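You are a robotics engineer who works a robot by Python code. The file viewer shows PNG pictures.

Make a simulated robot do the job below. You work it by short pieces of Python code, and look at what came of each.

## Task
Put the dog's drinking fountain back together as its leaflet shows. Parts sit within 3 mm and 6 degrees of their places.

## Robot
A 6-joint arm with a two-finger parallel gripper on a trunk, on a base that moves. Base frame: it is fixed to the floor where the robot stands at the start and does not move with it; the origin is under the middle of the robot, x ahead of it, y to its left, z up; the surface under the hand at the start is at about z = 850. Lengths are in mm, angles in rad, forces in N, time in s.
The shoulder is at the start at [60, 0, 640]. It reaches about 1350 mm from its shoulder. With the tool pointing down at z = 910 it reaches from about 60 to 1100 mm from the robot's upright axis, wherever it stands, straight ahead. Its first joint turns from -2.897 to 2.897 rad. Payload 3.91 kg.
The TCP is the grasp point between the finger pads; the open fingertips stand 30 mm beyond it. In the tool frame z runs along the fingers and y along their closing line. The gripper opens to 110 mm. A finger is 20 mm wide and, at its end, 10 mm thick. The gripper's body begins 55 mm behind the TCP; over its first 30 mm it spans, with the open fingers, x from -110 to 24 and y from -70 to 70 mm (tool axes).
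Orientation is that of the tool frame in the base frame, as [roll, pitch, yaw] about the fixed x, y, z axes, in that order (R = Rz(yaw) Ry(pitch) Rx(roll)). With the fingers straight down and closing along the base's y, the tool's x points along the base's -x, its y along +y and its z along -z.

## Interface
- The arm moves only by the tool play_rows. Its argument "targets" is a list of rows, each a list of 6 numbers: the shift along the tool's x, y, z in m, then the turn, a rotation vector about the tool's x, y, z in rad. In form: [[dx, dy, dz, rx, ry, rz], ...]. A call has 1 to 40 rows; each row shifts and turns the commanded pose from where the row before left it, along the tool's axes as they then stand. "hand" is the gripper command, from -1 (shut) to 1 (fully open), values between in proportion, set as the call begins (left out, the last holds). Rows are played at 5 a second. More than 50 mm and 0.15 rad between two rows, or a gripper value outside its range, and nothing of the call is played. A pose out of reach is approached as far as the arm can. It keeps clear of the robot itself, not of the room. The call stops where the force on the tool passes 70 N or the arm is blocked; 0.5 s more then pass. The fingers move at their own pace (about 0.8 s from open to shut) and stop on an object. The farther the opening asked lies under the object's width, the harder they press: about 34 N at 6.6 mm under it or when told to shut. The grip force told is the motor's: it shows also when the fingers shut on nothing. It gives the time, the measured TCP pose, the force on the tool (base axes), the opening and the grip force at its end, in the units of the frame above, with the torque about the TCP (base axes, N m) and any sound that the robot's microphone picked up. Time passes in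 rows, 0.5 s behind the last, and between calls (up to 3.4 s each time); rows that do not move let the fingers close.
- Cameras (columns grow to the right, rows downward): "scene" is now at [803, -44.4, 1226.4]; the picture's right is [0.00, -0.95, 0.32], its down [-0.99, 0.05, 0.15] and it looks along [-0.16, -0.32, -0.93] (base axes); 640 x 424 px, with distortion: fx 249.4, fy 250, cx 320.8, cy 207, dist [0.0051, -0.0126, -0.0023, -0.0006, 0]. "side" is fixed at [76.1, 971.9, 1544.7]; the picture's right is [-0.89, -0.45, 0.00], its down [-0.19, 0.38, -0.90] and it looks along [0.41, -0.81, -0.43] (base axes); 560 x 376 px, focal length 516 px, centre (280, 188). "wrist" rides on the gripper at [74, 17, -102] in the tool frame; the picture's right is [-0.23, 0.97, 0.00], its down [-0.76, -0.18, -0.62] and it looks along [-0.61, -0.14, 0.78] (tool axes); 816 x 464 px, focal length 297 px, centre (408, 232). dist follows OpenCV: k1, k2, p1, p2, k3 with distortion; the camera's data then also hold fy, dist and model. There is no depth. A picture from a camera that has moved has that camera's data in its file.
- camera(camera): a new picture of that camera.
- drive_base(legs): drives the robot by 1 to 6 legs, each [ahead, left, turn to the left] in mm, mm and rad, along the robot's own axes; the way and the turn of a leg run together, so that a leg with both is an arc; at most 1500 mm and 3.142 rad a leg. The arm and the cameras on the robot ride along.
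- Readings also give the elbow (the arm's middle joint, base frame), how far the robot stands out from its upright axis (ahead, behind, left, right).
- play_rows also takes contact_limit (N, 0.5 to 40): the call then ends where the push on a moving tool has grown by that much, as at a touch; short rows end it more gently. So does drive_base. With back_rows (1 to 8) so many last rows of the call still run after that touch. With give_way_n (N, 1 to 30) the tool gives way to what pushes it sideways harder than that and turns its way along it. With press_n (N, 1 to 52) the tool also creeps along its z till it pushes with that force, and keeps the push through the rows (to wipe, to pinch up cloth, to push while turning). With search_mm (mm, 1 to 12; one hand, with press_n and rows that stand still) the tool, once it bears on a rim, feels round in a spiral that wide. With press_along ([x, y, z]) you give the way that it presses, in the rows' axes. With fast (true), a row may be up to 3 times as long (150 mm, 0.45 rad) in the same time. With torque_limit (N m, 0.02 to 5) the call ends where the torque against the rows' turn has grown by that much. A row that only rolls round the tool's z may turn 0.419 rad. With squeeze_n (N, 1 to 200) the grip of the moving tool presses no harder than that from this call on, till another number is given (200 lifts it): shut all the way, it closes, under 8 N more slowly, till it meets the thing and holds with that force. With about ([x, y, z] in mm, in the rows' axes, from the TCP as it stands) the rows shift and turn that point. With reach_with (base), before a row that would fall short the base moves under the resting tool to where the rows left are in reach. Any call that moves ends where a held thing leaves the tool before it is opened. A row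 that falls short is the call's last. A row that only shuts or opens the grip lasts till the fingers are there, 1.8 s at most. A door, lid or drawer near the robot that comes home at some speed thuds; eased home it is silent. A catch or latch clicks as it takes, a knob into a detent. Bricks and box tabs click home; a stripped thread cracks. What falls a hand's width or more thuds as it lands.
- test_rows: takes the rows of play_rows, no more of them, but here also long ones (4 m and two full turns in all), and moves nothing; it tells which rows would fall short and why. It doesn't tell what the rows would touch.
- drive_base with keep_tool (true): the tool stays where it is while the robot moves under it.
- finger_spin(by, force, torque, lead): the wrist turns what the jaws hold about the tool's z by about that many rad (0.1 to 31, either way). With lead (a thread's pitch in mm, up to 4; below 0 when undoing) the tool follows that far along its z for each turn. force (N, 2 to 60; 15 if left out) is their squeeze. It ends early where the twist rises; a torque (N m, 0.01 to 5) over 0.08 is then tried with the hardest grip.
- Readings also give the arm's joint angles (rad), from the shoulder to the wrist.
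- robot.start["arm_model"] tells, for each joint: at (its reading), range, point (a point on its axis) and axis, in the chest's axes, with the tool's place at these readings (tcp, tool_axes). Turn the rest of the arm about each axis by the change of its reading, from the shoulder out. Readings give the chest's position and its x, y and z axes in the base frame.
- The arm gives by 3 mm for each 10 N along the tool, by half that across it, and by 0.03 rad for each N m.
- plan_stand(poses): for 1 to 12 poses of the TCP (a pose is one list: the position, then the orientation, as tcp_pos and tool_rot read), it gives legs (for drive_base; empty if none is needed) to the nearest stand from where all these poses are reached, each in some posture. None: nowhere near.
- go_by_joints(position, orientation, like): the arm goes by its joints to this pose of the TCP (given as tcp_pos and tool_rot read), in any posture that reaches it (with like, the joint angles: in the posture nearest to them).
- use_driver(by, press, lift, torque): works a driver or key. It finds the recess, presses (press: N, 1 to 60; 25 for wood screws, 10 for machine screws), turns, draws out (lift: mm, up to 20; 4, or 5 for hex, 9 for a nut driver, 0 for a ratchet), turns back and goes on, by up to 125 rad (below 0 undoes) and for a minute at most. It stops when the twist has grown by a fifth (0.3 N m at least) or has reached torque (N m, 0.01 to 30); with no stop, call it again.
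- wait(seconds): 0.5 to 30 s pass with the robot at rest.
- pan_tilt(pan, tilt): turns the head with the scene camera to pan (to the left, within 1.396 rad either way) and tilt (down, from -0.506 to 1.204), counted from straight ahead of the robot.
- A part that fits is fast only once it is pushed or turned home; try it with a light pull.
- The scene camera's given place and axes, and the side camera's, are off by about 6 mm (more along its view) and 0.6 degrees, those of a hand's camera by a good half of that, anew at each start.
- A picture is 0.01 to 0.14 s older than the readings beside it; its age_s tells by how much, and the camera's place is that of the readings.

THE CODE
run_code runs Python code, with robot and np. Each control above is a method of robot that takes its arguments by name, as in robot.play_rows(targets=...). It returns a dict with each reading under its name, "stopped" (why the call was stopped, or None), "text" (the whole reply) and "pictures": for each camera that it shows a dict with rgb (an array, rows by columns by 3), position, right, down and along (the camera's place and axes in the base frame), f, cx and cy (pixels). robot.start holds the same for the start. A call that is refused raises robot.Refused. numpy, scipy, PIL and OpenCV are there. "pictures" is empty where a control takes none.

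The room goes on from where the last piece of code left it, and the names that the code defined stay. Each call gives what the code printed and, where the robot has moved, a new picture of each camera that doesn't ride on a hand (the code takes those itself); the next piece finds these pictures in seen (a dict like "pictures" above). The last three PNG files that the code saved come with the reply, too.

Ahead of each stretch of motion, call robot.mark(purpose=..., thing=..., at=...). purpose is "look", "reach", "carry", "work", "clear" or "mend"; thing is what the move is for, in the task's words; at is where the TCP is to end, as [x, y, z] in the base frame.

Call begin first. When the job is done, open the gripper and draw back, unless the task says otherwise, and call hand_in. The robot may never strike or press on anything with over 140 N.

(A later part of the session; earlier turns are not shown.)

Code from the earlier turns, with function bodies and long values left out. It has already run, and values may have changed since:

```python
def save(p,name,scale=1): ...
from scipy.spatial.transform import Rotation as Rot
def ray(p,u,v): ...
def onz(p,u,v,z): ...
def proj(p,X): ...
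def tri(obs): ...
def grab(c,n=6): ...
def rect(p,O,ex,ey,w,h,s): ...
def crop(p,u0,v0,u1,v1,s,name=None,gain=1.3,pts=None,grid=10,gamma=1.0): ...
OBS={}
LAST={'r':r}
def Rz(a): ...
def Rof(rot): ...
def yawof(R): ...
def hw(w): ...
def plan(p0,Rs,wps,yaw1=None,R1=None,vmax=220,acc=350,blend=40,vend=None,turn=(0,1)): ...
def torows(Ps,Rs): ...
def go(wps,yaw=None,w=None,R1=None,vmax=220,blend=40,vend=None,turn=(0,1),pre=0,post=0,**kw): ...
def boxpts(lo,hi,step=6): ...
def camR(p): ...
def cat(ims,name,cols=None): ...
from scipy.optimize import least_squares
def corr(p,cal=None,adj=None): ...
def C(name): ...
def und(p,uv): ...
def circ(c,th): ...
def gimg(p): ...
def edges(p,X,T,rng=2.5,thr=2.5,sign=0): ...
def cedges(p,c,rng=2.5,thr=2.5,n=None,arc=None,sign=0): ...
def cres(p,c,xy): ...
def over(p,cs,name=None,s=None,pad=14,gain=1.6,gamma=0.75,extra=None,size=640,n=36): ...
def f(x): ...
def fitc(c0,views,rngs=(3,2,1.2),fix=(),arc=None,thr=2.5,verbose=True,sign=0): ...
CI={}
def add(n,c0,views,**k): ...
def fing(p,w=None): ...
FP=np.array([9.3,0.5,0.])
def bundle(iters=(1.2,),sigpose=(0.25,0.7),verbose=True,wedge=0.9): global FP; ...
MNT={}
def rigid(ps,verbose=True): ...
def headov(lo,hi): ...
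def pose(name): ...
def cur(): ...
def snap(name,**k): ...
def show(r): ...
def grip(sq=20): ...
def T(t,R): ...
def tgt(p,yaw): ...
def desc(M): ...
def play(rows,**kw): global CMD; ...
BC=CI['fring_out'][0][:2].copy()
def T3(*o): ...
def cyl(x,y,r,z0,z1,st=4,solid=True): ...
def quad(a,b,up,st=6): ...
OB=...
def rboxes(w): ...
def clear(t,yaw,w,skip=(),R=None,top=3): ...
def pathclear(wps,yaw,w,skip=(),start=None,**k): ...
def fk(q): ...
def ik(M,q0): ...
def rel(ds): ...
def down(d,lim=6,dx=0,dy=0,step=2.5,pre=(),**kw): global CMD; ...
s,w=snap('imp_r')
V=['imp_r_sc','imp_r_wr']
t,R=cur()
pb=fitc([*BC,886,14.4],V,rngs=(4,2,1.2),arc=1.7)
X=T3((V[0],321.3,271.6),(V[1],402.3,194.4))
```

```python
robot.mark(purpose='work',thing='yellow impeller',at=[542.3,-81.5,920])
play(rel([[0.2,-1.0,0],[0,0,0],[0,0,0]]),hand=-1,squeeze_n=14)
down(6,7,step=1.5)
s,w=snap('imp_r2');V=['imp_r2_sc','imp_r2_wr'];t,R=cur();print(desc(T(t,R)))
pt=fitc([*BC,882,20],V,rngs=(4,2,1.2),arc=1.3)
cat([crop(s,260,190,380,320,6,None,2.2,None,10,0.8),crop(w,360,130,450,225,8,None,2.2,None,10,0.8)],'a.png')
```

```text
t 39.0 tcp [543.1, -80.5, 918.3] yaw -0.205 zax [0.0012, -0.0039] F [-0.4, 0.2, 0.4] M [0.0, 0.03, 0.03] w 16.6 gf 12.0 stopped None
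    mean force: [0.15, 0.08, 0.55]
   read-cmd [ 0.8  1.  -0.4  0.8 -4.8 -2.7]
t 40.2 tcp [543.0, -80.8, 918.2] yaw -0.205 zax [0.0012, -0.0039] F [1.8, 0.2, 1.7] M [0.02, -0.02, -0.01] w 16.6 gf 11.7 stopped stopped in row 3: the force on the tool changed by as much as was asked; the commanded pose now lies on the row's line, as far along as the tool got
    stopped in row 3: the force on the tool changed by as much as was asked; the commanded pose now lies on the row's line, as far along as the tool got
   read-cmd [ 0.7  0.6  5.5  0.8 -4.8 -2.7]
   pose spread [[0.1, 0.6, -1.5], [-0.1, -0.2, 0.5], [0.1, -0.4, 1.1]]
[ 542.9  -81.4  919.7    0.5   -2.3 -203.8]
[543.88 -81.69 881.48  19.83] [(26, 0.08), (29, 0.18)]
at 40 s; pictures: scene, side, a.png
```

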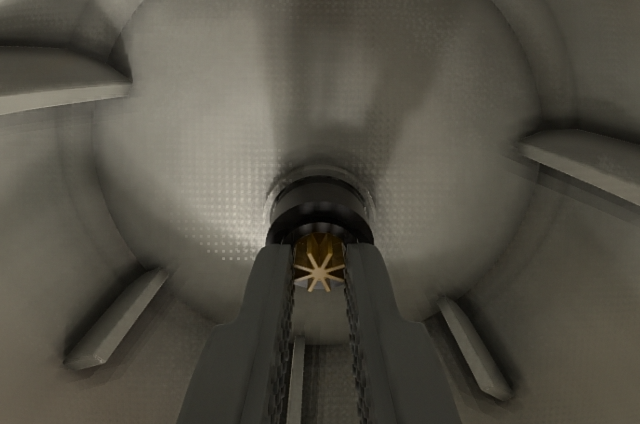

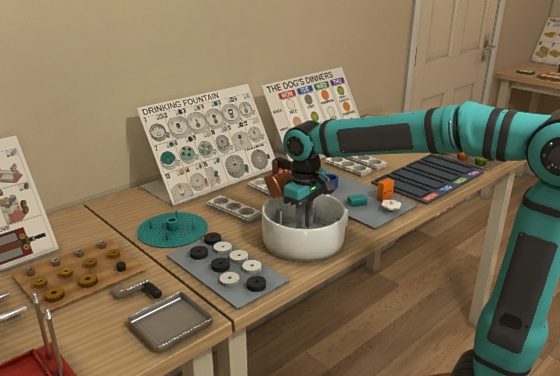

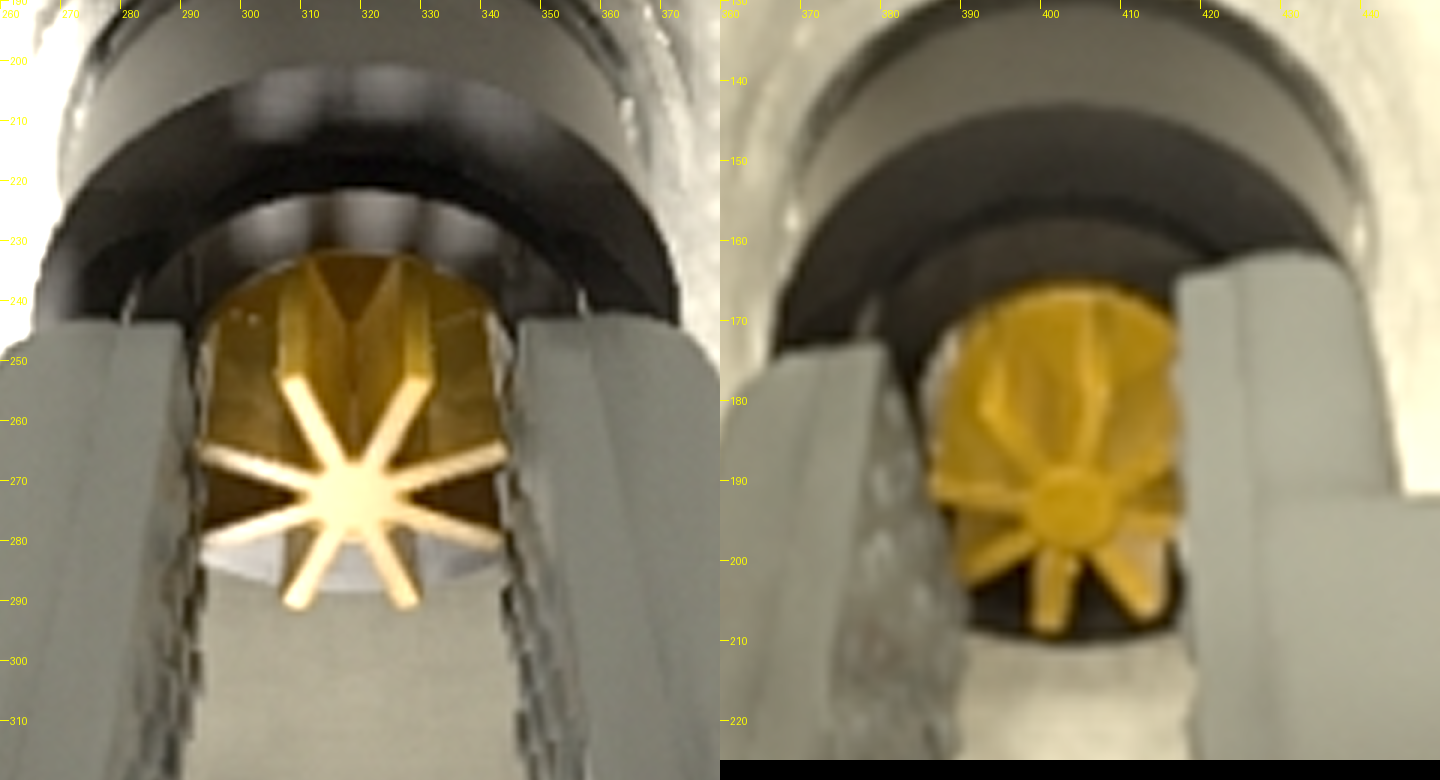

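```python
t,R=cur()
wp=[[t[0],t[1],1005],[659.6,-468.4,1005],[659.6,-468.4,945]]
pathclear(wp,1.75,54,['cover'],blend=[40,35],turn=(0.15,0.75),vend=(45,10))
robot.mark(purpose='reach',thing='teal pump cover',at=wp[-1])
go(wp,yaw=1.75,w=54,blend=[40,35],pre=2,turn=(0.15,0.75),vend=(45,10))
s,w=snap('cov_h');V=['cov_h_sc','cov_h_wr'];t,R=cur();print(desc(T(t,R)))
c1=fitc([659.6,-468.4,876,19.5],V,rngs=(4,2,1.2));c2=fitc([*c1[:2],888,5],V,rngs=(3,2,1.2))
cat([over(C(v),[c1,c2],pad=30,size=700,gain=1.6) for v in V],'a.png');save(w,'b.png',1.5)
```

```text
path clearance [((16.4, 'bowl', 'head'), 0), ((17.6, 'bowl', 'head'), 0), ((20.4, 'bowl', 'head'), 1)] rows 29
t 47.9 tcp [657.3, -469.3, 944.5] yaw 1.749 zax [0.0005, 0.0062] F [0.4, -0.8, 0.1] M [0.05, -0.01, -0.01] w 53.6 gf 0.1 stopped None
   read-cmd [-2.4 -1.   2.8  0.6  3.  -3.3]
   rows 31 miss [-2.3 -0.9 -0.5]
   pose spread [[0.2, -0.5, -0.2], [0.6, -0.1, 0.1], [-0.8, 0.7, 0.1]]
[ 657.1 -468.8  944.7    0.4    4.6 1748.3]
[ 656.88 -468.27  875.99   19.49] [(44, 0.64), (60, 0.35)]
[ 656.66 -468.15  887.02    5.39] [(25, 0.4), (26, 0.36)]
at 48 s; pictures: scene, side, a.png, b.png
```

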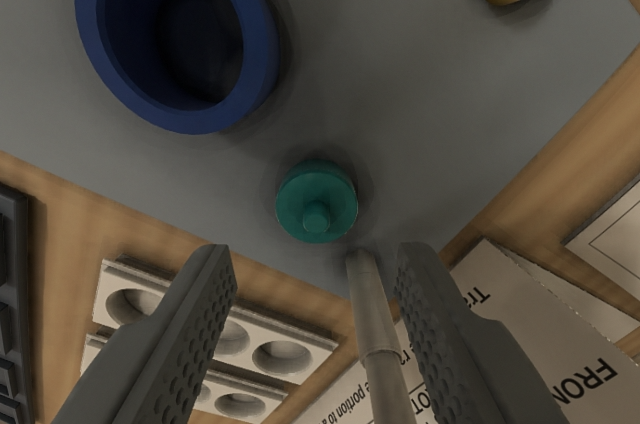

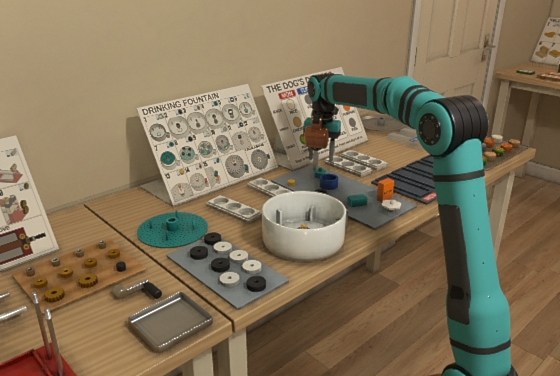

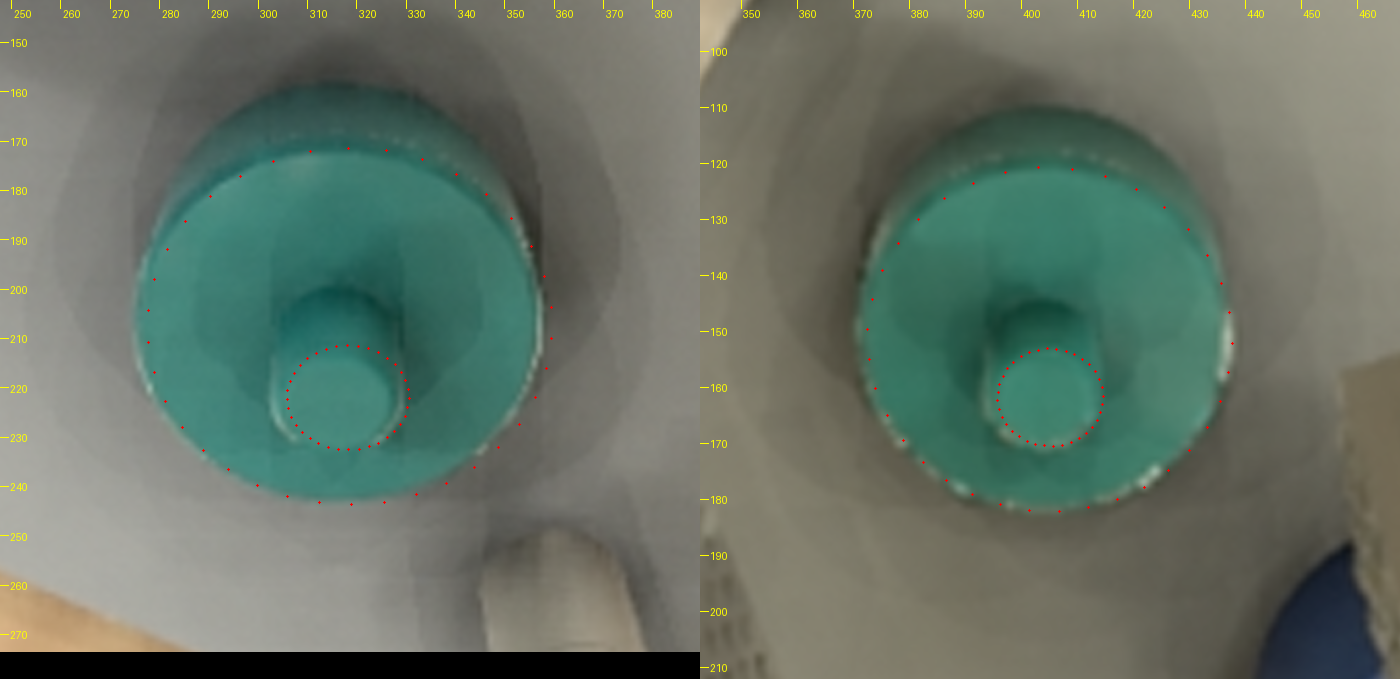

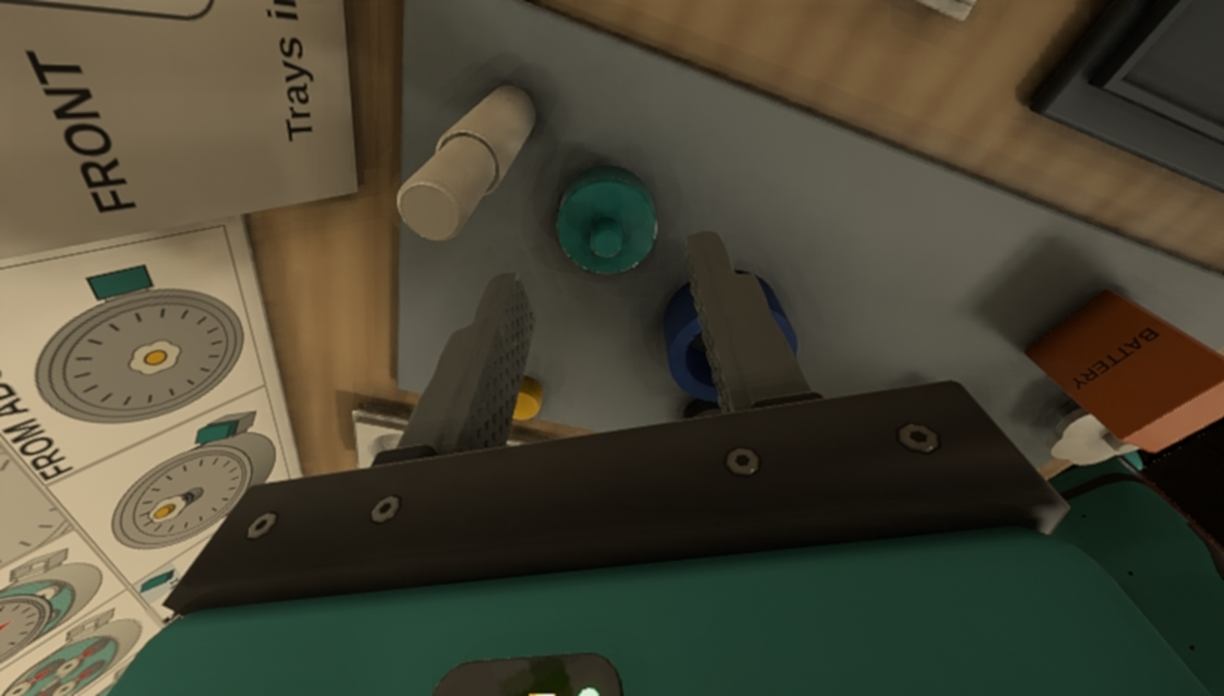

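```python
print(LAST['r']['head pan, tilt'],LAST['r']['joint angles'])
for v in ['pump_h_sc','pump_g0_sc','pump_p_sc','imp_h_sc','imp_p_sc','imp_r_sc','cov_h_sc','imp_r_wr','cov_h_wr']:
    p=OBS[v];pos,Rc,t0,rot=p['raw'];R=Rof(p['rot']);print(v,R.T@(pos-p['tcp'])-MNT[p['cam']][0],Rot.from_matrix((R@MNT[p['cam']][1]).T@Rc).as_rotvec()*1000)
def fing(p,w=None):
    w=(p['width'] if w is None else w)+2*FP[1];L=[];a=FP[0]
    for s in(1,-1):
        for x in(-a,a): L+=[[x,s*w/2,z] for z in np.arange(10,30.1,2.5)]
        L+=[[x,s*w/2,30] for x in np.linspace(-a,a,8)]
    return np.array(L)@Rof(p['rot']).T+p['tcp']
ims=[]
for v,box in [('imp_h_sc',(190,230,450,310)),('cov_h_sc',(190,230,450,310)),('imp_h_wr',(280,145,540,225)),('cov_h_wr',(280,145,540,225))]:
    p=corr(OBS[v]);ims.append(crop(p,*box,5.5,None,1.8,proj(p,fing(p)),20,0.75))
cat(ims,'a.png',1)
```

```text
[-0.002, 0.497] [0.668, 0.281, 0.0, 1.454, 0.005, 1.407, -2.417]
pump_h_sc [-0.27  0.35 -0.24] [ 0.31 -0.33  0.3 ]
pump_g0_sc [0.13 0.09 0.11] [-0.55 -0.55  1.55]
pump_p_sc [ 0.04 -0.51 -0.7 ] [-0.05 -1.1   0.79]
imp_h_sc [ 0.13 -0.2  -0.37] [-0.41 -0.26  0.2 ]
imp_p_sc [-0.33  0.24 -0.06] [ 0.14 -0.61  0.29]
imp_r_sc [-0.5   0.35  0.45] [-0.64 -0.41 -0.27]
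cov_h_sc [ 0.26 -0.61 -0.15] [-0.45 -0.65  0.71]
imp_r_wr [-0.13 -0.57  0.19] [1.22 0.47 0.01]
cov_h_wr [-0.79  0.67 -0.09] [ 1.08  0.32 -0.53]
at 48 s; pictures: a.png
```

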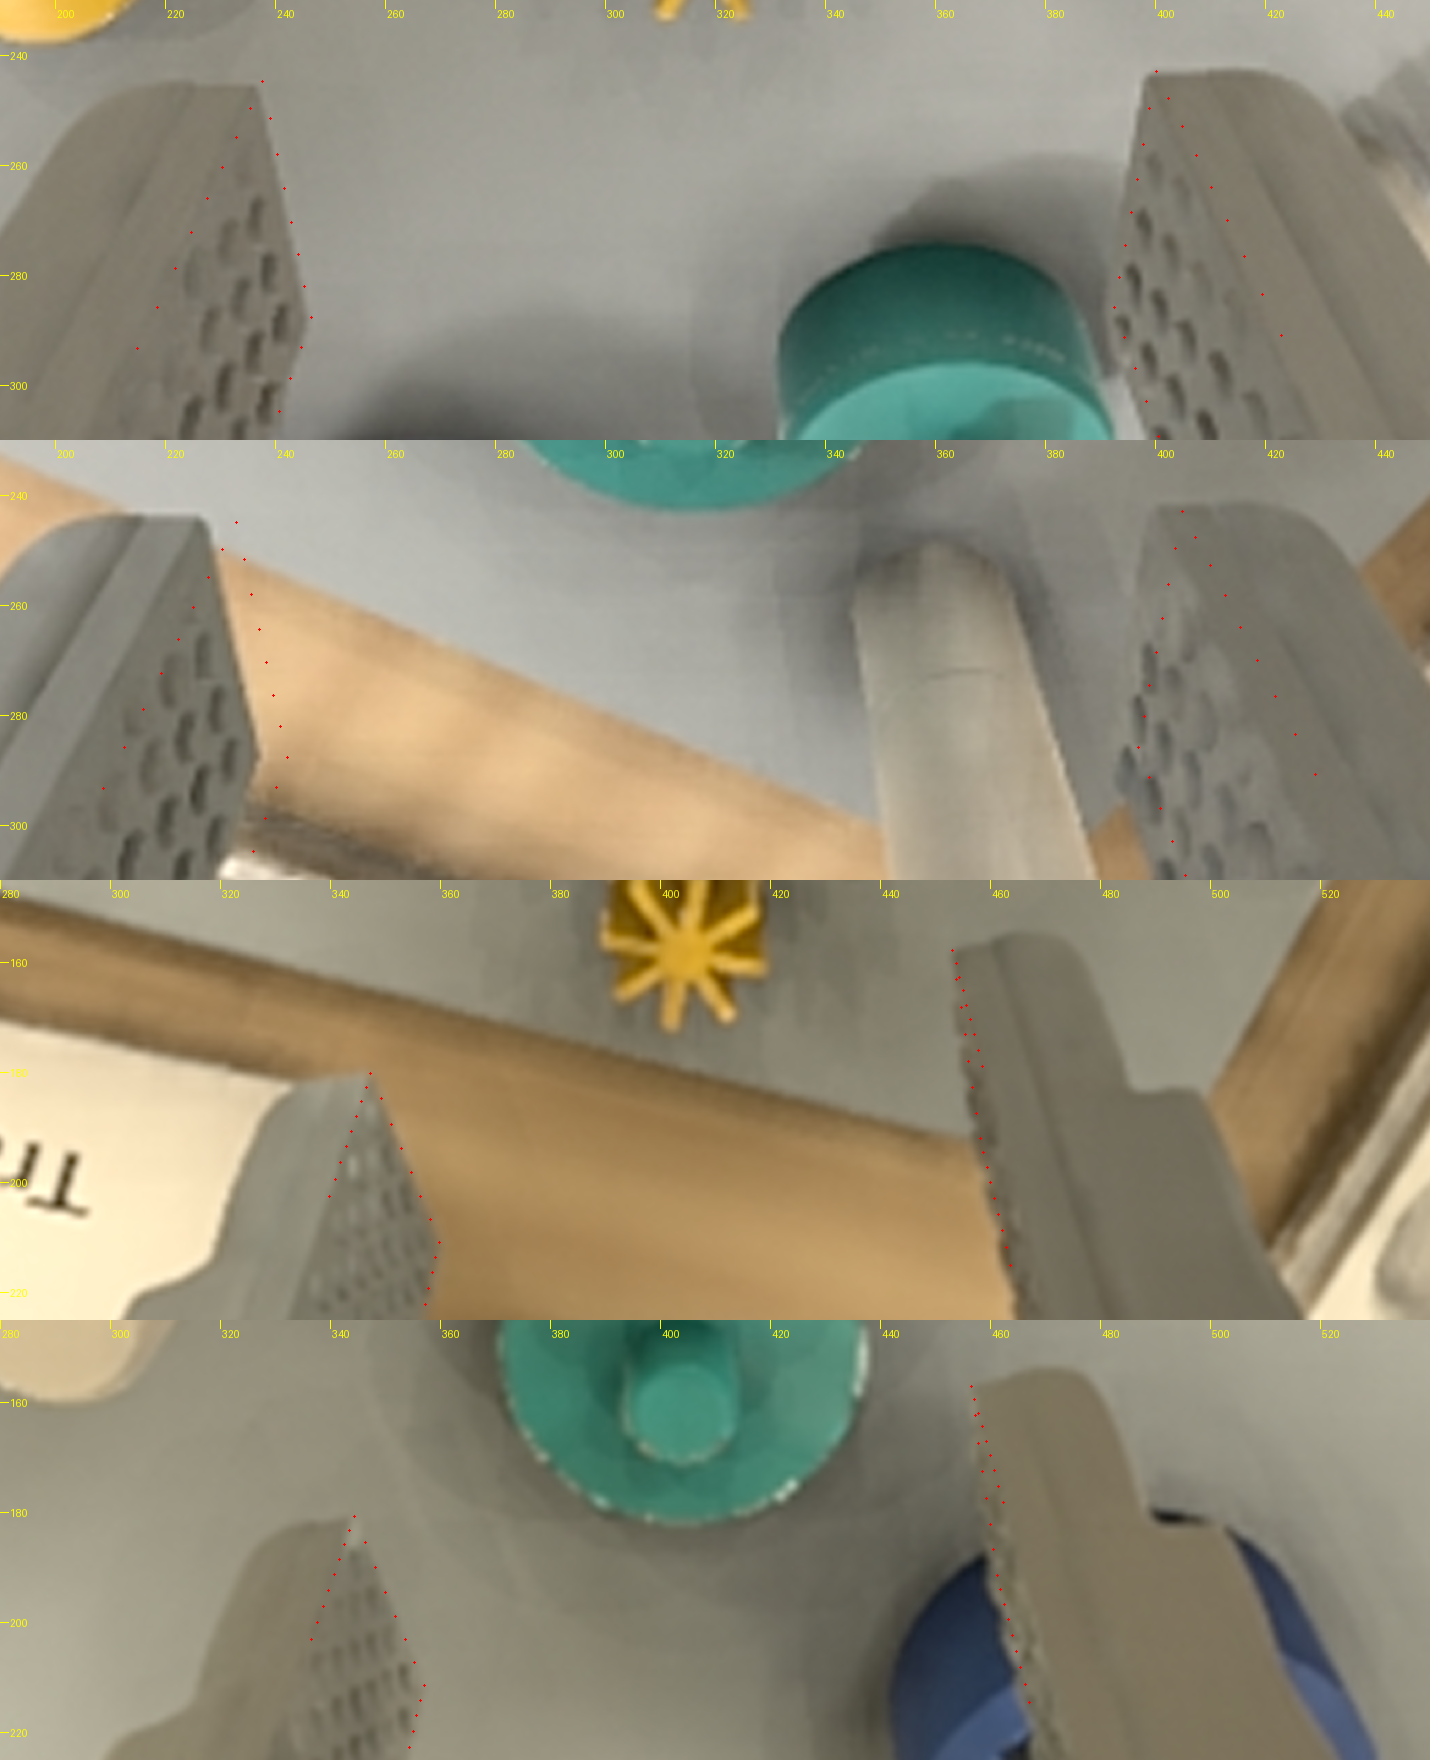

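```python
PIV=np.array([-84.5,0,-129.])
def sethead(p,dh):
    R=Rof(p['rot']);Rh=Rot.from_rotvec([dh[0]/1000,0,0]).as_matrix()@Rot.from_rotvec([0,dh[1]/1000,0]).as_matrix()
    p['position']=p['tcp']+R@(PIV+Rh@(MNT['scene'][0]-PIV));p['right'],p['down'],p['along']=(R@Rh@MNT['scene'][1]).T;p['dh']=np.array(dh[:2])
def flines(w):
    a=FP[0];h=w/2+FP[1];X=[];Tn=[]
    for s in(1,-1):
        for y in np.linspace(1,5,6): X.append([-a,s*(h+y),30]);Tn.append([0,1,0])
        for x in np.linspace(-a+1.5,a-3,10): X.append([x,s*h,30]);Tn.append([1,0,0])
    return np.array(X),np.array(Tn,float)
def fixhead(p,verbose=True,starts=(-10,-5,0,5,10)):
    R=Rof(p['rot']);q={k:v for k,v in p.items()};best=None
    def cam(x): sethead(q,x);return corr(q)
    for s0 in starts:
        x=np.array([s0,0,0.])
        for rng in(2.5,1.5):
            X,Tn=flines(p['width']+x[2]);E,ok,b=edges(cam(x),X@R.T+p['tcp'],Tn@R.T,rng,1.5)
            def f(x):
                X,Tn=flines(p['width']+x[2]);c=cam(x);Xw=X@R.T+p['tcp'];uv=proj(c,Xw);t=proj(c,Xw+0.05*Tn@R.T)-uv;t/=np.linalg.norm(t,axis=1,keepdims=True)
                d=E-uv;return np.r_[(d[:,0]*t[:,1]-d[:,1]*t[:,0])[ok],x[0]*0.01,x[1]*0.02,x[2]*0.2]
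            so=least_squares(f,x,loss='cauchy',f_scale=0.4);x=so.x
        inl=np.abs(so.fun[:-3])<0.5;sc=np.minimum(b[ok][inl],12).sum()
        if best is None or sc>best[0]: best=(sc,x,inl.sum())
    sethead(p,best[1])
    if verbose: print('   head',p['name'],best[1],'inliers',best[2])
    return best
for k,p in OBS.items():
    if k.endswith('_sc') and 'raw' in p: fixhead(p)
V=['cov_h_sc','cov_h_wr']
c1=fitc([657.3,-468.4,876,19.5],V,rngs=(3,2,1.2));c2=fitc([*c1[:2],888,5],V,rngs=(3,2,1.2))
cat([over(C(v),[c1,c2],pad=30,size=700,gain=1.6) for v in V],'a.png')
```

```text
head c [ 1.45 -0.07 -0.5 ] inliers 29
   head pump_h [-0.19  2.24 -0.11] inliers 24
   head pump_g0 [-0.29  2.69 -0.08] inliers 27
   head pump_p [ 1.4   0.89 -0.21] inliers 22
   head pump_p2 [1.58 0.91 0.08] inliers 20
   head pump_p3 [-10.26   1.78   0.96] inliers 16
   head imp_h [ 2.76 -0.46 -0.46] inliers 28
   head imp_g0 [ 4.7  -0.24  0.26] inliers 22
   head imp_p [0.85 0.94 0.36] inliers 22
   head imp_p3 [0.95 1.6  0.21] inliers 20
   head imp_p4 [0.74 0.5  0.22] inliers 17
   head imp_p5 [ 1.8   1.65 -0.26] inliers 19
   head imp_r [ 1.25  0.92 -0.32] inliers 32
   head imp_r2 [ 2.97  1.64 -1.  ] inliers 18
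   head cov_h [10.89  1.74 -0.23] inliers 22
[ 657.28 -468.44  876.43   19.32] [(60, 0.49), (63, 0.25)]
[ 657.38 -468.66  888.69    5.54] [(25, 0.4), (26, 0.27)]
at 48 s; pictures: a.png
```

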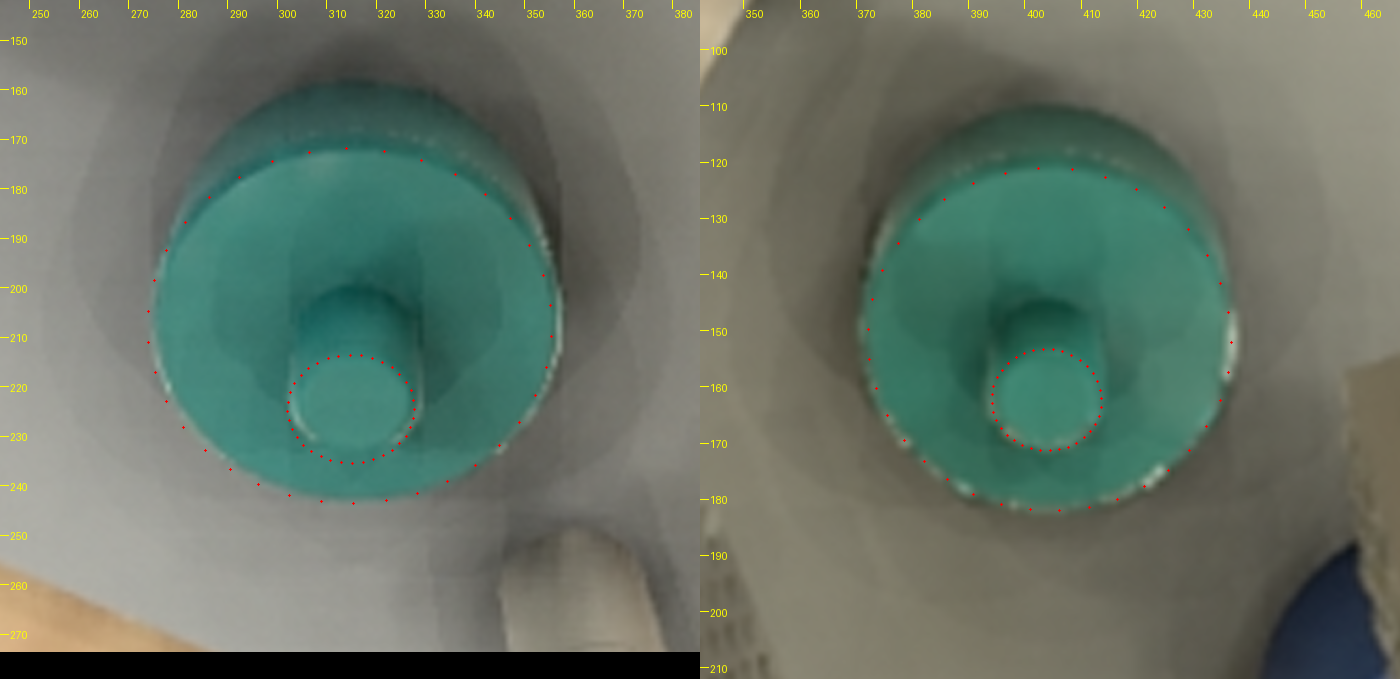

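```python
_snap2=snap
def snap(name,**k):
    o=_snap2(name,**k)
    if k.get('head',True) and o[0]['cam']=='scene': fixhead(o[0])
    return o
CI['cover_top'][1]=['imp_h_sc','imp_h_wr','cov_h_sc','cov_h_wr'];CI['cover_top'][0]=np.array([658,-468.4,876.3,19.3])
CI.pop('cover_spout')
CI['tube_top'][1]=['imp_h_wr','cov_h_wr'];CI['tube_top'][0]=np.array([691,-509,953,6.3])
CI['sl_out'][1]=CI['sl_out'][1]+['imp_h_sc','cov_h_sc']
CI['cap'][1]=CI['cap'][1]+['imp_h_sc','imp_h_wr']
CI['pump2_boss']=[np.array([*BC,885.8,14.3]),[k+s for k in('imp_p','imp_p4','imp_r') for s in('_sc','_wr')],1.7]
CI['pump2_top']=[np.array([*BC,881.6,19.8]),[k+s for k in('imp_p','imp_p4','imp_r') for s in('_sc','_wr')],1.7]
CI['rim_out'][1]=['a_sc','c_sc','c_wr']
for it in range(2):
    bundle((4,2) if it==0 else (1.5,1.2),sigpose=(0.7,1.8),verbose=it==1)
    for k,p in OBS.items():
        if k.endswith('_sc') and 'raw' in p: fixhead(p,False,starts=(p['dh'][0],))
cat([over(C(v),[CI[n][0]],pad=20,size=500,gain=1.6) for v,n in [('cov_h_sc','cover_top'),('cov_h_wr','cover_top'),('cov_h_wr','tube_top')]],'a.png')
print(desc(T(*cur())),OBS['cov_h_sc']['dh'])
```

```text
scene [ 0.48  2.82  0.08  3.55 -3.58 10.45] +- [0.11 0.18 0.29 0.98 0.88 0.89]
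wrist [ 3.43 -0.45  2.67 -3.85 -5.29 -4.09] +- [0.15 0.25 0.31 1.04 0.88 0.92]
side [-1.59 -2.13  0.8  -0.19  0.36  1.79] +- [2.35 2.53 2.74 1.75 1.62 2.17]
finger [9.43 0.89 0.03] [-0.13 -0.16  0.32 -0.65 -0.22  0.2   0.34  0.52  0.27 -0.1   0.19 -0.65  0.22 -0.1  -0.28 -0.2  -0.22 -0.41  0.56  0.08  0.53  0.31  0.91 -0.11  0.62 -0.79
 -0.37  0.05 -0.31  1.1 ]
scene [ 0.48  2.71  0.02  4.45 -3.9  10.39] +- [0.11 0.18 0.29 0.98 0.87 0.89]
wrist [ 3.45 -0.39  2.59 -3.74 -5.37 -4.15] +- [0.15 0.25 0.31 1.04 0.87 0.92]
side [-1.59 -2.11  0.47 -0.24  0.32  1.83] +- [2.35 2.52 2.74 1.74 1.62 2.16]
finger [9.42 0.9  0.01] [-0.1  -0.2   0.34 -0.73 -0.19  0.18  0.37  0.45  0.26 -0.11  0.17 -0.7   0.19 -0.11 -0.37 -0.15 -0.3  -0.41  0.42  0.1   0.42  0.29  0.93 -0.13  0.62 -0.85
 -0.43  0.04 -0.36  1.06]
a [-0.19  0.06  0.52 -1.36  0.78 -0.8 ]
b [ 0.25 -0.17 -0.37 -0.65 -0.42 -0.04]
c [-0.56 -0.27  0.26  0.42  0.35  0.82]
cov_h [ 0.73 -0.66 -0.15  0.8   1.57 -1.21]
imp_h [-0.25 -0.12  0.22 -1.03  0.95  0.96]
imp_p [-0.16  0.28  0.11  0.2   0.13  0.  ]
imp_p4 [ 0.27 -0.53  0.3  -0.   -0.06 -0.01]
imp_r [-0.11  0.25 -0.41  0.38  0.1   0.  ]
pump_g0 [-0.13  0.68 -0.48 -1.54 -0.88  0.57]
pump_h [ 0.36  0.38 -0.56 -0.3  -0.3   0.51]
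pump_p [-0.32  0.12  0.46 -0.02  0.45 -0.94]
pump_hole [ 531.92 -396.65  884.31    9.44] [('pump_h_sc', 0.18), ('pump_h_wr', 0.2), ('pump_g0_sc', 0.12), ('pump_g0_wr', 0.16)]
pump_boss [ 531.98 -396.7   885.41   14.38] [('pump_h_sc', 0.15), ('pump_h_wr', 0.12), ('pump_g0_sc', 0.16), ('pump_g0_wr', 0.12)]
pump_top [ 532.04 -396.69  881.43   19.94] [('pump_h_sc', 0.13), ('pump_h_wr', 0.17), ('pump_g0_sc', 0.15), ('pump_g0_wr', 0.18)]
ring_top [ 602.44 -338.69  869.61   17.96] [('pump_h_sc', 0.06), ('pump_h_wr', 0.15), ('c_wr', 0.11), ('a_sc', 0.15), ('pump_g0_sc', 0.08), ('pump_p_wr', 0.1)]
sl_out [ 604.62 -410.04  887.71   28.84] [('pump_h_sc', 0.14), ('pump_h_wr', 0.21), ('a_sc', 0.08), ('c_sc', 0.1), ('c_wr', 0.07), ('pump_g0_sc', 0.15), ('pump_p_wr', 0.11), ('imp_h_sc', 0.08), ('cov_h_sc', 0.17)]
cap [ 714.12 -364.72  870.88   11.03] [('pump_h_wr', 0.12), ('a_sc', 0.05), ('c_sc', 0.07), ('c_wr', 0.2), ('imp_h_sc', 0.23), ('imp_h_wr', 0.14)]
w1 [699.5   57.52 867.97  22.3 ] [('a_sc', 0.12), ('c_sc', 0.09), ('c_wr', 0.23), ('pump_p_wr', 0.09)]
w2 [643.6   73.44 867.95  22.2 ] [('a_sc', 0.1), ('c_sc', 0.09), ('pump_p_wr', 0.11)]
w3 [614.06 163.58 867.91  22.14] [('a_sc', 0.07), ('c_sc', 0.07), ('pump_p_wr', 0.04)]
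w4 [593.77  97.69 867.92  22.16] [('a_sc', 0.06), ('c_sc', 0.1), ('pump_p_wr', 0.08)]
hub_out [881.51  22.35 879.46  16.11] [('a_sc', 0.12), ('b_sc', 0.12), ('c_wr', 0.08)]
tray [881.77  22.67 851.82  94.48] [('a_sc', 0.1), ('b_sc', 0.13), ('c_wr', 0.23), ('c_sc', 0.08), ('b_si', 0.28)]
rim_out [544.89 -81.13 945.96 103.69] [('a_sc', 0.14), ('c_sc', 0.19), ('c_wr', 0.08)]
fring_out [543.43 -81.61 862.45  24.5 ] [('pump_p_sc', 0.14), ('pump_p_wr', 0.11)]
cover_top [ 658.33 -469.01  875.59   19.14] [('imp_h_sc', 0.21), ('imp_h_wr', 0.13), ('cov_h_sc', 0.25), ('cov_h_wr', 0.7)]
tube_top [ 692.31 -509.85  951.54    7.  ] [('imp_h_wr', 0.26), ('cov_h_wr', 0.19)]
pump2_boss [543.13 -81.97 886.02  14.33] [('imp_p_sc', 0.14), ('imp_p_wr', 0.15), ('imp_p4_sc', 0.16), ('imp_p4_wr', 0.13), ('imp_r_sc', 0.15), ('imp_r_wr', 0.14)]
pump2_top [543.23 -81.99 881.99  19.83] [('imp_p_sc', 0.16), ('imp_p_wr', 0.12), ('imp_p4_sc', 0.09), ('imp_p4_wr', 0.11), ('imp_r_sc', 0.1), ('imp_r_wr', 0.15)]
[ 657.9 -469.4  944.6   -1.2    5.4 1747.1] [11.14  3.91]
at 48 s; pictures: a.png
```

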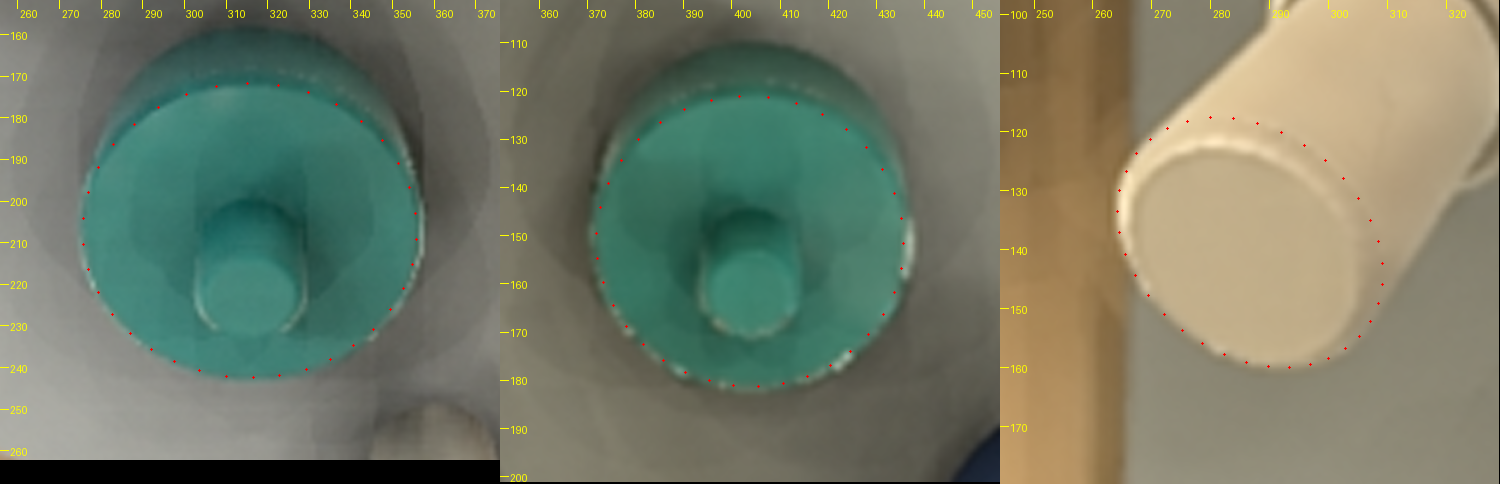

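```python
c=CI['cover_top'][0].copy();CI.pop('tube_top')
print(clear(np.array([c[0],c[1],893.5]),1.748,54,['cover']))
robot.mark(purpose='reach',thing='teal pump cover',at=[c[0],c[1],893.5])
go([[c[0],c[1],915],[c[0],c[1],893.5]],vmax=90,vend=(40,8))
s,w=snap('cov_g0');V=['cov_g0_sc','cov_g0_wr'];t,R=cur();print(desc(T(t,R)))
c1=fitc(c,V,rngs=(5,2,1.2));print(R.T@(c1[:3]-t))
cat([over(C(v),[c1],pad=50,size=700,gain=1.6) for v in V],'a.png')
```

```text
[(15.4, 'tube', 'body'), (27.0, 'sleeve', 'f1u'), (27.1, 'tube', 'f2u')]
t 49.2 tcp [660.1, -469.3, 892.7] yaw 1.745 zax [0.0001, -0.004] F [0.5, 0.3, -0.6] M [-0.04, -0.02, 0.0] w 53.6 gf 0.1 stopped None
   read-cmd [-0.1 -1.3  2.1 -1.  -1.8 -7.3]
   rows 5 miss [ 1.77 -0.29 -0.8 ]
   pose spread [[0.7, -0.9, -0.6], [0.0, 0.0, 0.8], [-0.7, 0.9, -0.1]]
   head cov_g0 [11.09  4.03 -0.2 ] inliers 28
[ 659.4 -468.4  893.3    0.1   -3.7 1746.1]
[ 658.13 -468.85  875.12   19.17] [(49, 0.27), (57, 0.31)]
[ 0.12  1.33 18.2 ]
at 49 s; pictures: scene, side, a.png
```

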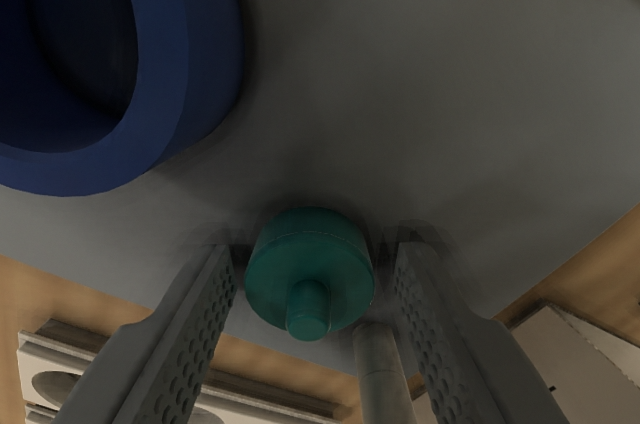

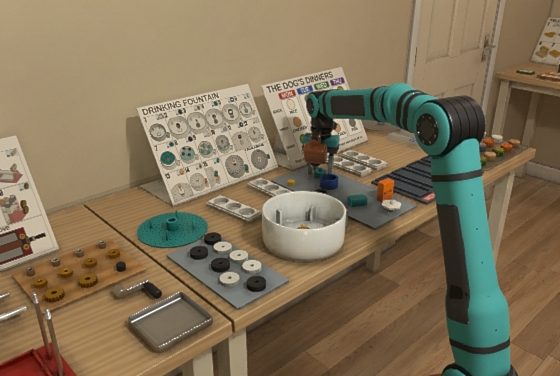

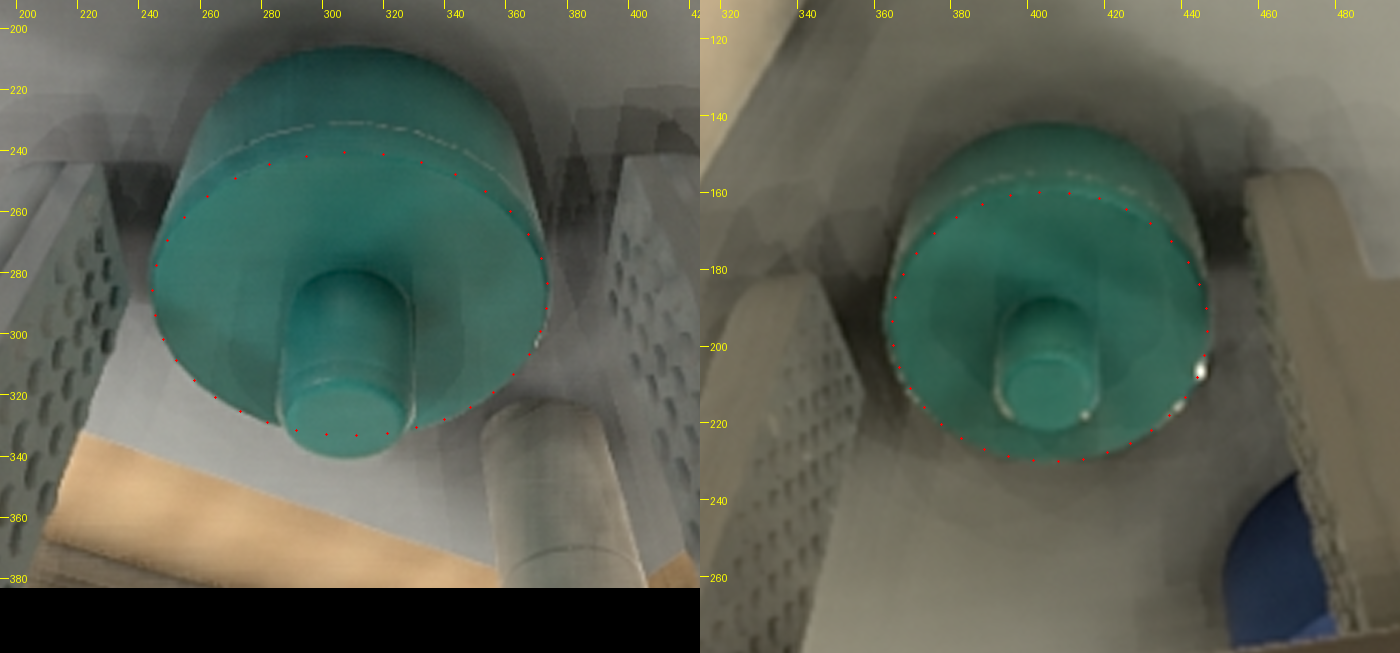

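```python
grip(20)
OB.pop('cover');BC=np.array([543.3,-81.8])
robot.mark(purpose='carry',thing='teal pump cover',at=[*BC,955])
t,R=cur()
wp=[[t[0],t[1],1012],[*BC,1012],[*BC,955]]
pathclear(wp,1.6,40,blend=[40,40],turn=(0.2,0.85),vend=(45,10))
go(wp,yaw=1.6,blend=[40,40],turn=(0.2,0.85),vend=(45,10))
s,w=snap('cov_p');V=['cov_p_sc','cov_p_wr'];t,R=cur();print(desc(T(t,R)))
pb=fitc([*BC,886,14.3],V,rngs=(4,2,1.2),arc=1.1,fix=(3,));pt=fitc([*BC,882,19.85],V,rngs=(4,2,1.2),arc=1.3,fix=(3,));fr=fitc([*BC,862.4,24.5],V,rngs=(3,2,1.2),arc=1.3,fix=(3,))
h1=fitc([*(t+R@[0,0,18]),19.2],V);h2=fitc([*(t+R@[0,0,37.5]),20],V,arc=1.0,fix=(3,));print(R.T@(h1[:3]-t),R.T@(h2[:3]-t))
cat([over(C(v),[pb,pt,fr,h1,h2],pad=20,size=800,gain=1.6) for v in V],'a.png')
```

```text
t 50.1 tcp [658.3, -468.9, 894.0] yaw 1.748 zax [0.0016, 0.0003] F [-0.4, 0.1, -0.4] M [0.01, 0.01, 0.02] w 39.1 gf 20.1 stopped None
    mean force: [0.06, 0.23, 0.17]
   read-cmd [-1.9 -0.9  3.4  0.5  2.5 -4.3]
path clearance [((15.5, 'tube', 'body'), 0), ((15.9, 'tube', 'body'), 0), ((21.1, 'tube', 'body'), 1)] rows 17
t 54.4 tcp [543.6, -80.9, 954.0] yaw 1.607 zax [0.0016, 0.0011] F [-1.2, 0.4, -1.5] M [-0.03, 0.01, 0.0] w 39.1 gf 19.5 stopped None
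   read-cmd [0.1 0.4 3.3 2.  3.6 2.3]
   rows 17 miss [ 0.3  0.9 -1. ]
   pose spread [[0.0, -0.9, 0.5], [0.3, -0.7, -0.0], [-0.4, 1.6, -0.5]]
   head cov_p [4.82 4.81 1.85] inliers 22
[ 543.6  -80.   953.5    1.6   -0.2 1605.3]
[542.79 -81.14 886.44  14.3 ] [(23, 0.48), (24, 0.27)]
[542.23 -81.21 882.66  19.85] [(29, 0.14), (27, 0.67)]
[542.16 -81.84 861.26  24.5 ] [(28, 0.22), (16, 0.47)]
[543.65 -79.98 935.58  19.25] [(34, 0.52), (66, 0.32)]
[543.54 -80.2  917.31  20.  ] [(10, 0.35), (23, 0.24)]
[-0.01 -0.07 17.9 ] [ 0.2   0.08 36.17]
at 54 s; pictures: scene, side, a.png
```

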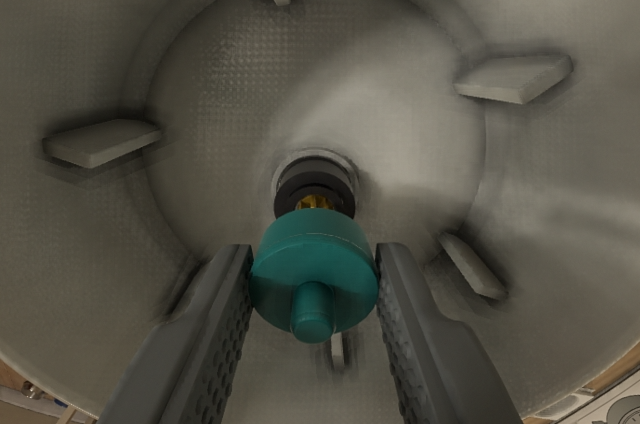

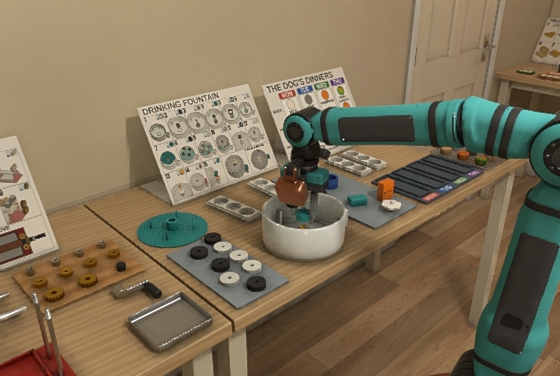

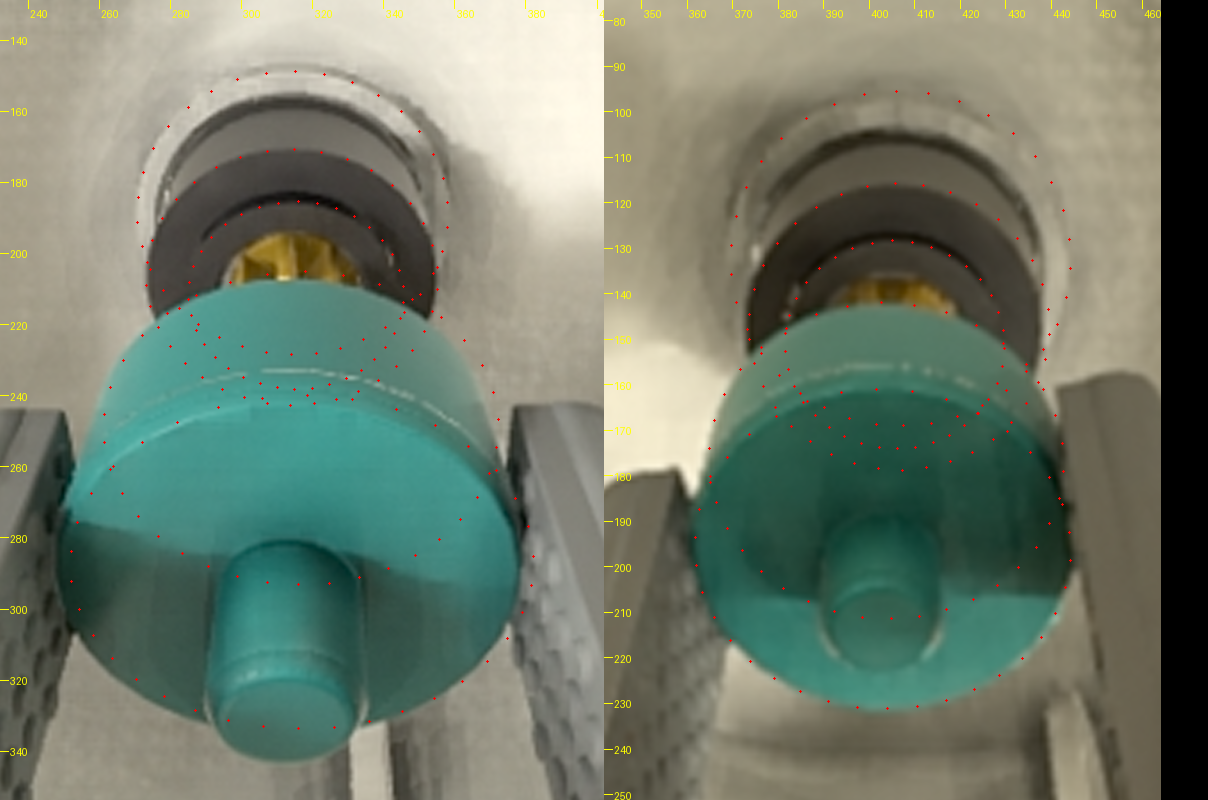

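```python
def toplane(p,u,v,x=-9.5):
    R=Rof(p['rot']);c=corr(p);o=R.T@(c['position']-p['tcp']);d=R.T@ray(c,u,v);return o+d*(x-o[0])/d[0]
p=OBS['pump_h_sc'];R=Rof(p['rot'])
segs=[((447,251),(490,309),10),((524,325),(585,412),12)]
PROF=[]
for a,b,n in segs:
    A,B=toplane(p,*a),toplane(p,*b);Tn=(B-A)/np.linalg.norm(B-A)
    X=np.array([A+(B-A)*s for s in np.linspace(0,1,n)]);E,ok,_=edges(corr(p),X@R.T+p['tcp'],np.tile(Tn@R.T,(n,1)),4,1.5)
    for e in E[ok]:
        q=toplane(p,*e);PROF.append([-q[1]-p['width']/2,q[2],-Tn[1],Tn[2]])
PROF=np.array(PROF);print(PROF[:,:2].T)
def flines(w):
    a=FP[0];h=w/2+FP[1];X=[];Tn=[]
    for s in(1,-1):
        for y in np.linspace(1,5,6): X.append([-a,s*(h+y),30]);Tn.append([0,1,0])
        for x in np.linspace(-a+1.5,a-3,8): X.append([x,s*h,30]);Tn.append([1,0,0])
        for y,z,ty,tz in PROF: X.append([-9.5,s*(w/2+y),z]);Tn.append([0,s*ty,tz])
    return np.array(X),np.array(Tn,float)
for k,p in OBS.items():
    if k.endswith('_sc') and 'raw' in p: fixhead(p)
p=corr(OBS['cov_p_sc']);X,_=flines(p['width']);crop(p,100,200,540,424,3.5,'a.png',1.8,proj(p,X@Rof(p['rot']).T+p['tcp']),20,0.8)
t,R=cur()
pb=fitc([*BC,886,14.3],V,rngs=(4,2,1.2),arc=1.1,fix=(3,));pt=fitc([*BC,882,19.85],V,rngs=(4,2,1.2),arc=1.3,fix=(3,))
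h1=fitc([*(t+R@[0,0,18]),19.2],V);h2=fitc([*(t+R@[0,0,36.5]),20],V,arc=1.0,fix=(3,));print(R.T@(h1[:3]-t),R.T@(h2[:3]-t))
cat([over(C(v),[pb,pt,h1,h2],pad=20,size=800,gain=1.6) for v in V],'b.png')
```

```text
[[ 10.34  10.43  10.42  10.43  10.45  10.36  11.23  10.82   9.67  11.3   14.77  15.51  15.81  15.38  15.47  15.51  15.45  15.37  15.25  15.05  14.9   14.81]
 [ 25.32  22.98  20.57  18.18  15.79  13.34  11.48   8.83   5.76   4.3   -0.79  -1.9   -3.24  -4.92  -6.36  -7.82  -9.34 -10.86 -12.39 -13.95 -15.5  -17.02]]
   head c [ 2.02  1.73 -0.28] inliers 40
   head pump_h [-0.55  4.3  -0.12] inliers 55
   head pump_g0 [-0.54  4.12 -0.1 ] inliers 44
   head pump_p [-0.37  3.02 -0.51] inliers 36
   head pump_p2 [ 2.24  3.01 -0.26] inliers 32
   head pump_p3 [ 1.94  3.3  -0.32] inliers 31
   head imp_h [ 3.15  1.47 -0.36] inliers 37
   head imp_g0 [ 4.06  1.56 -0.81] inliers 35
   head imp_p [ 1.25  2.64 -0.52] inliers 31
   head imp_p3 [-1.44  3.72 -0.03] inliers 35
   head imp_p4 [ 1.16  2.48 -0.51] inliers 31
   head imp_p5 [-1.66  3.76  0.04] inliers 32
   head imp_r [ 1.77  2.92 -0.45] inliers 40
   head imp_r2 [-1.56  3.68 -0.44] inliers 33
   head cov_h [11.44  4.12  0.03] inliers 29
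   head cov_g0 [13.25  4.1  -0.73] inliers 27
   head cov_p [11.42  4.59 -0.44] inliers 29
[543.34 -81.2  886.21  14.3 ] [(23, 0.12), (25, 0.18)]
[543.26 -81.11 882.48  19.85] [(28, 0.17), (29, 0.24)]
[543.62 -80.33 936.01  19.11] [(60, 0.24), (66, 0.31)]
[543.62 -80.49 917.97  20.  ] [(22, 0.19), (22, 0.21)]
[ 0.33 -0.03 17.47] [ 0.49  0.01 35.51]
at 54 s; pictures: a.png, b.png
```

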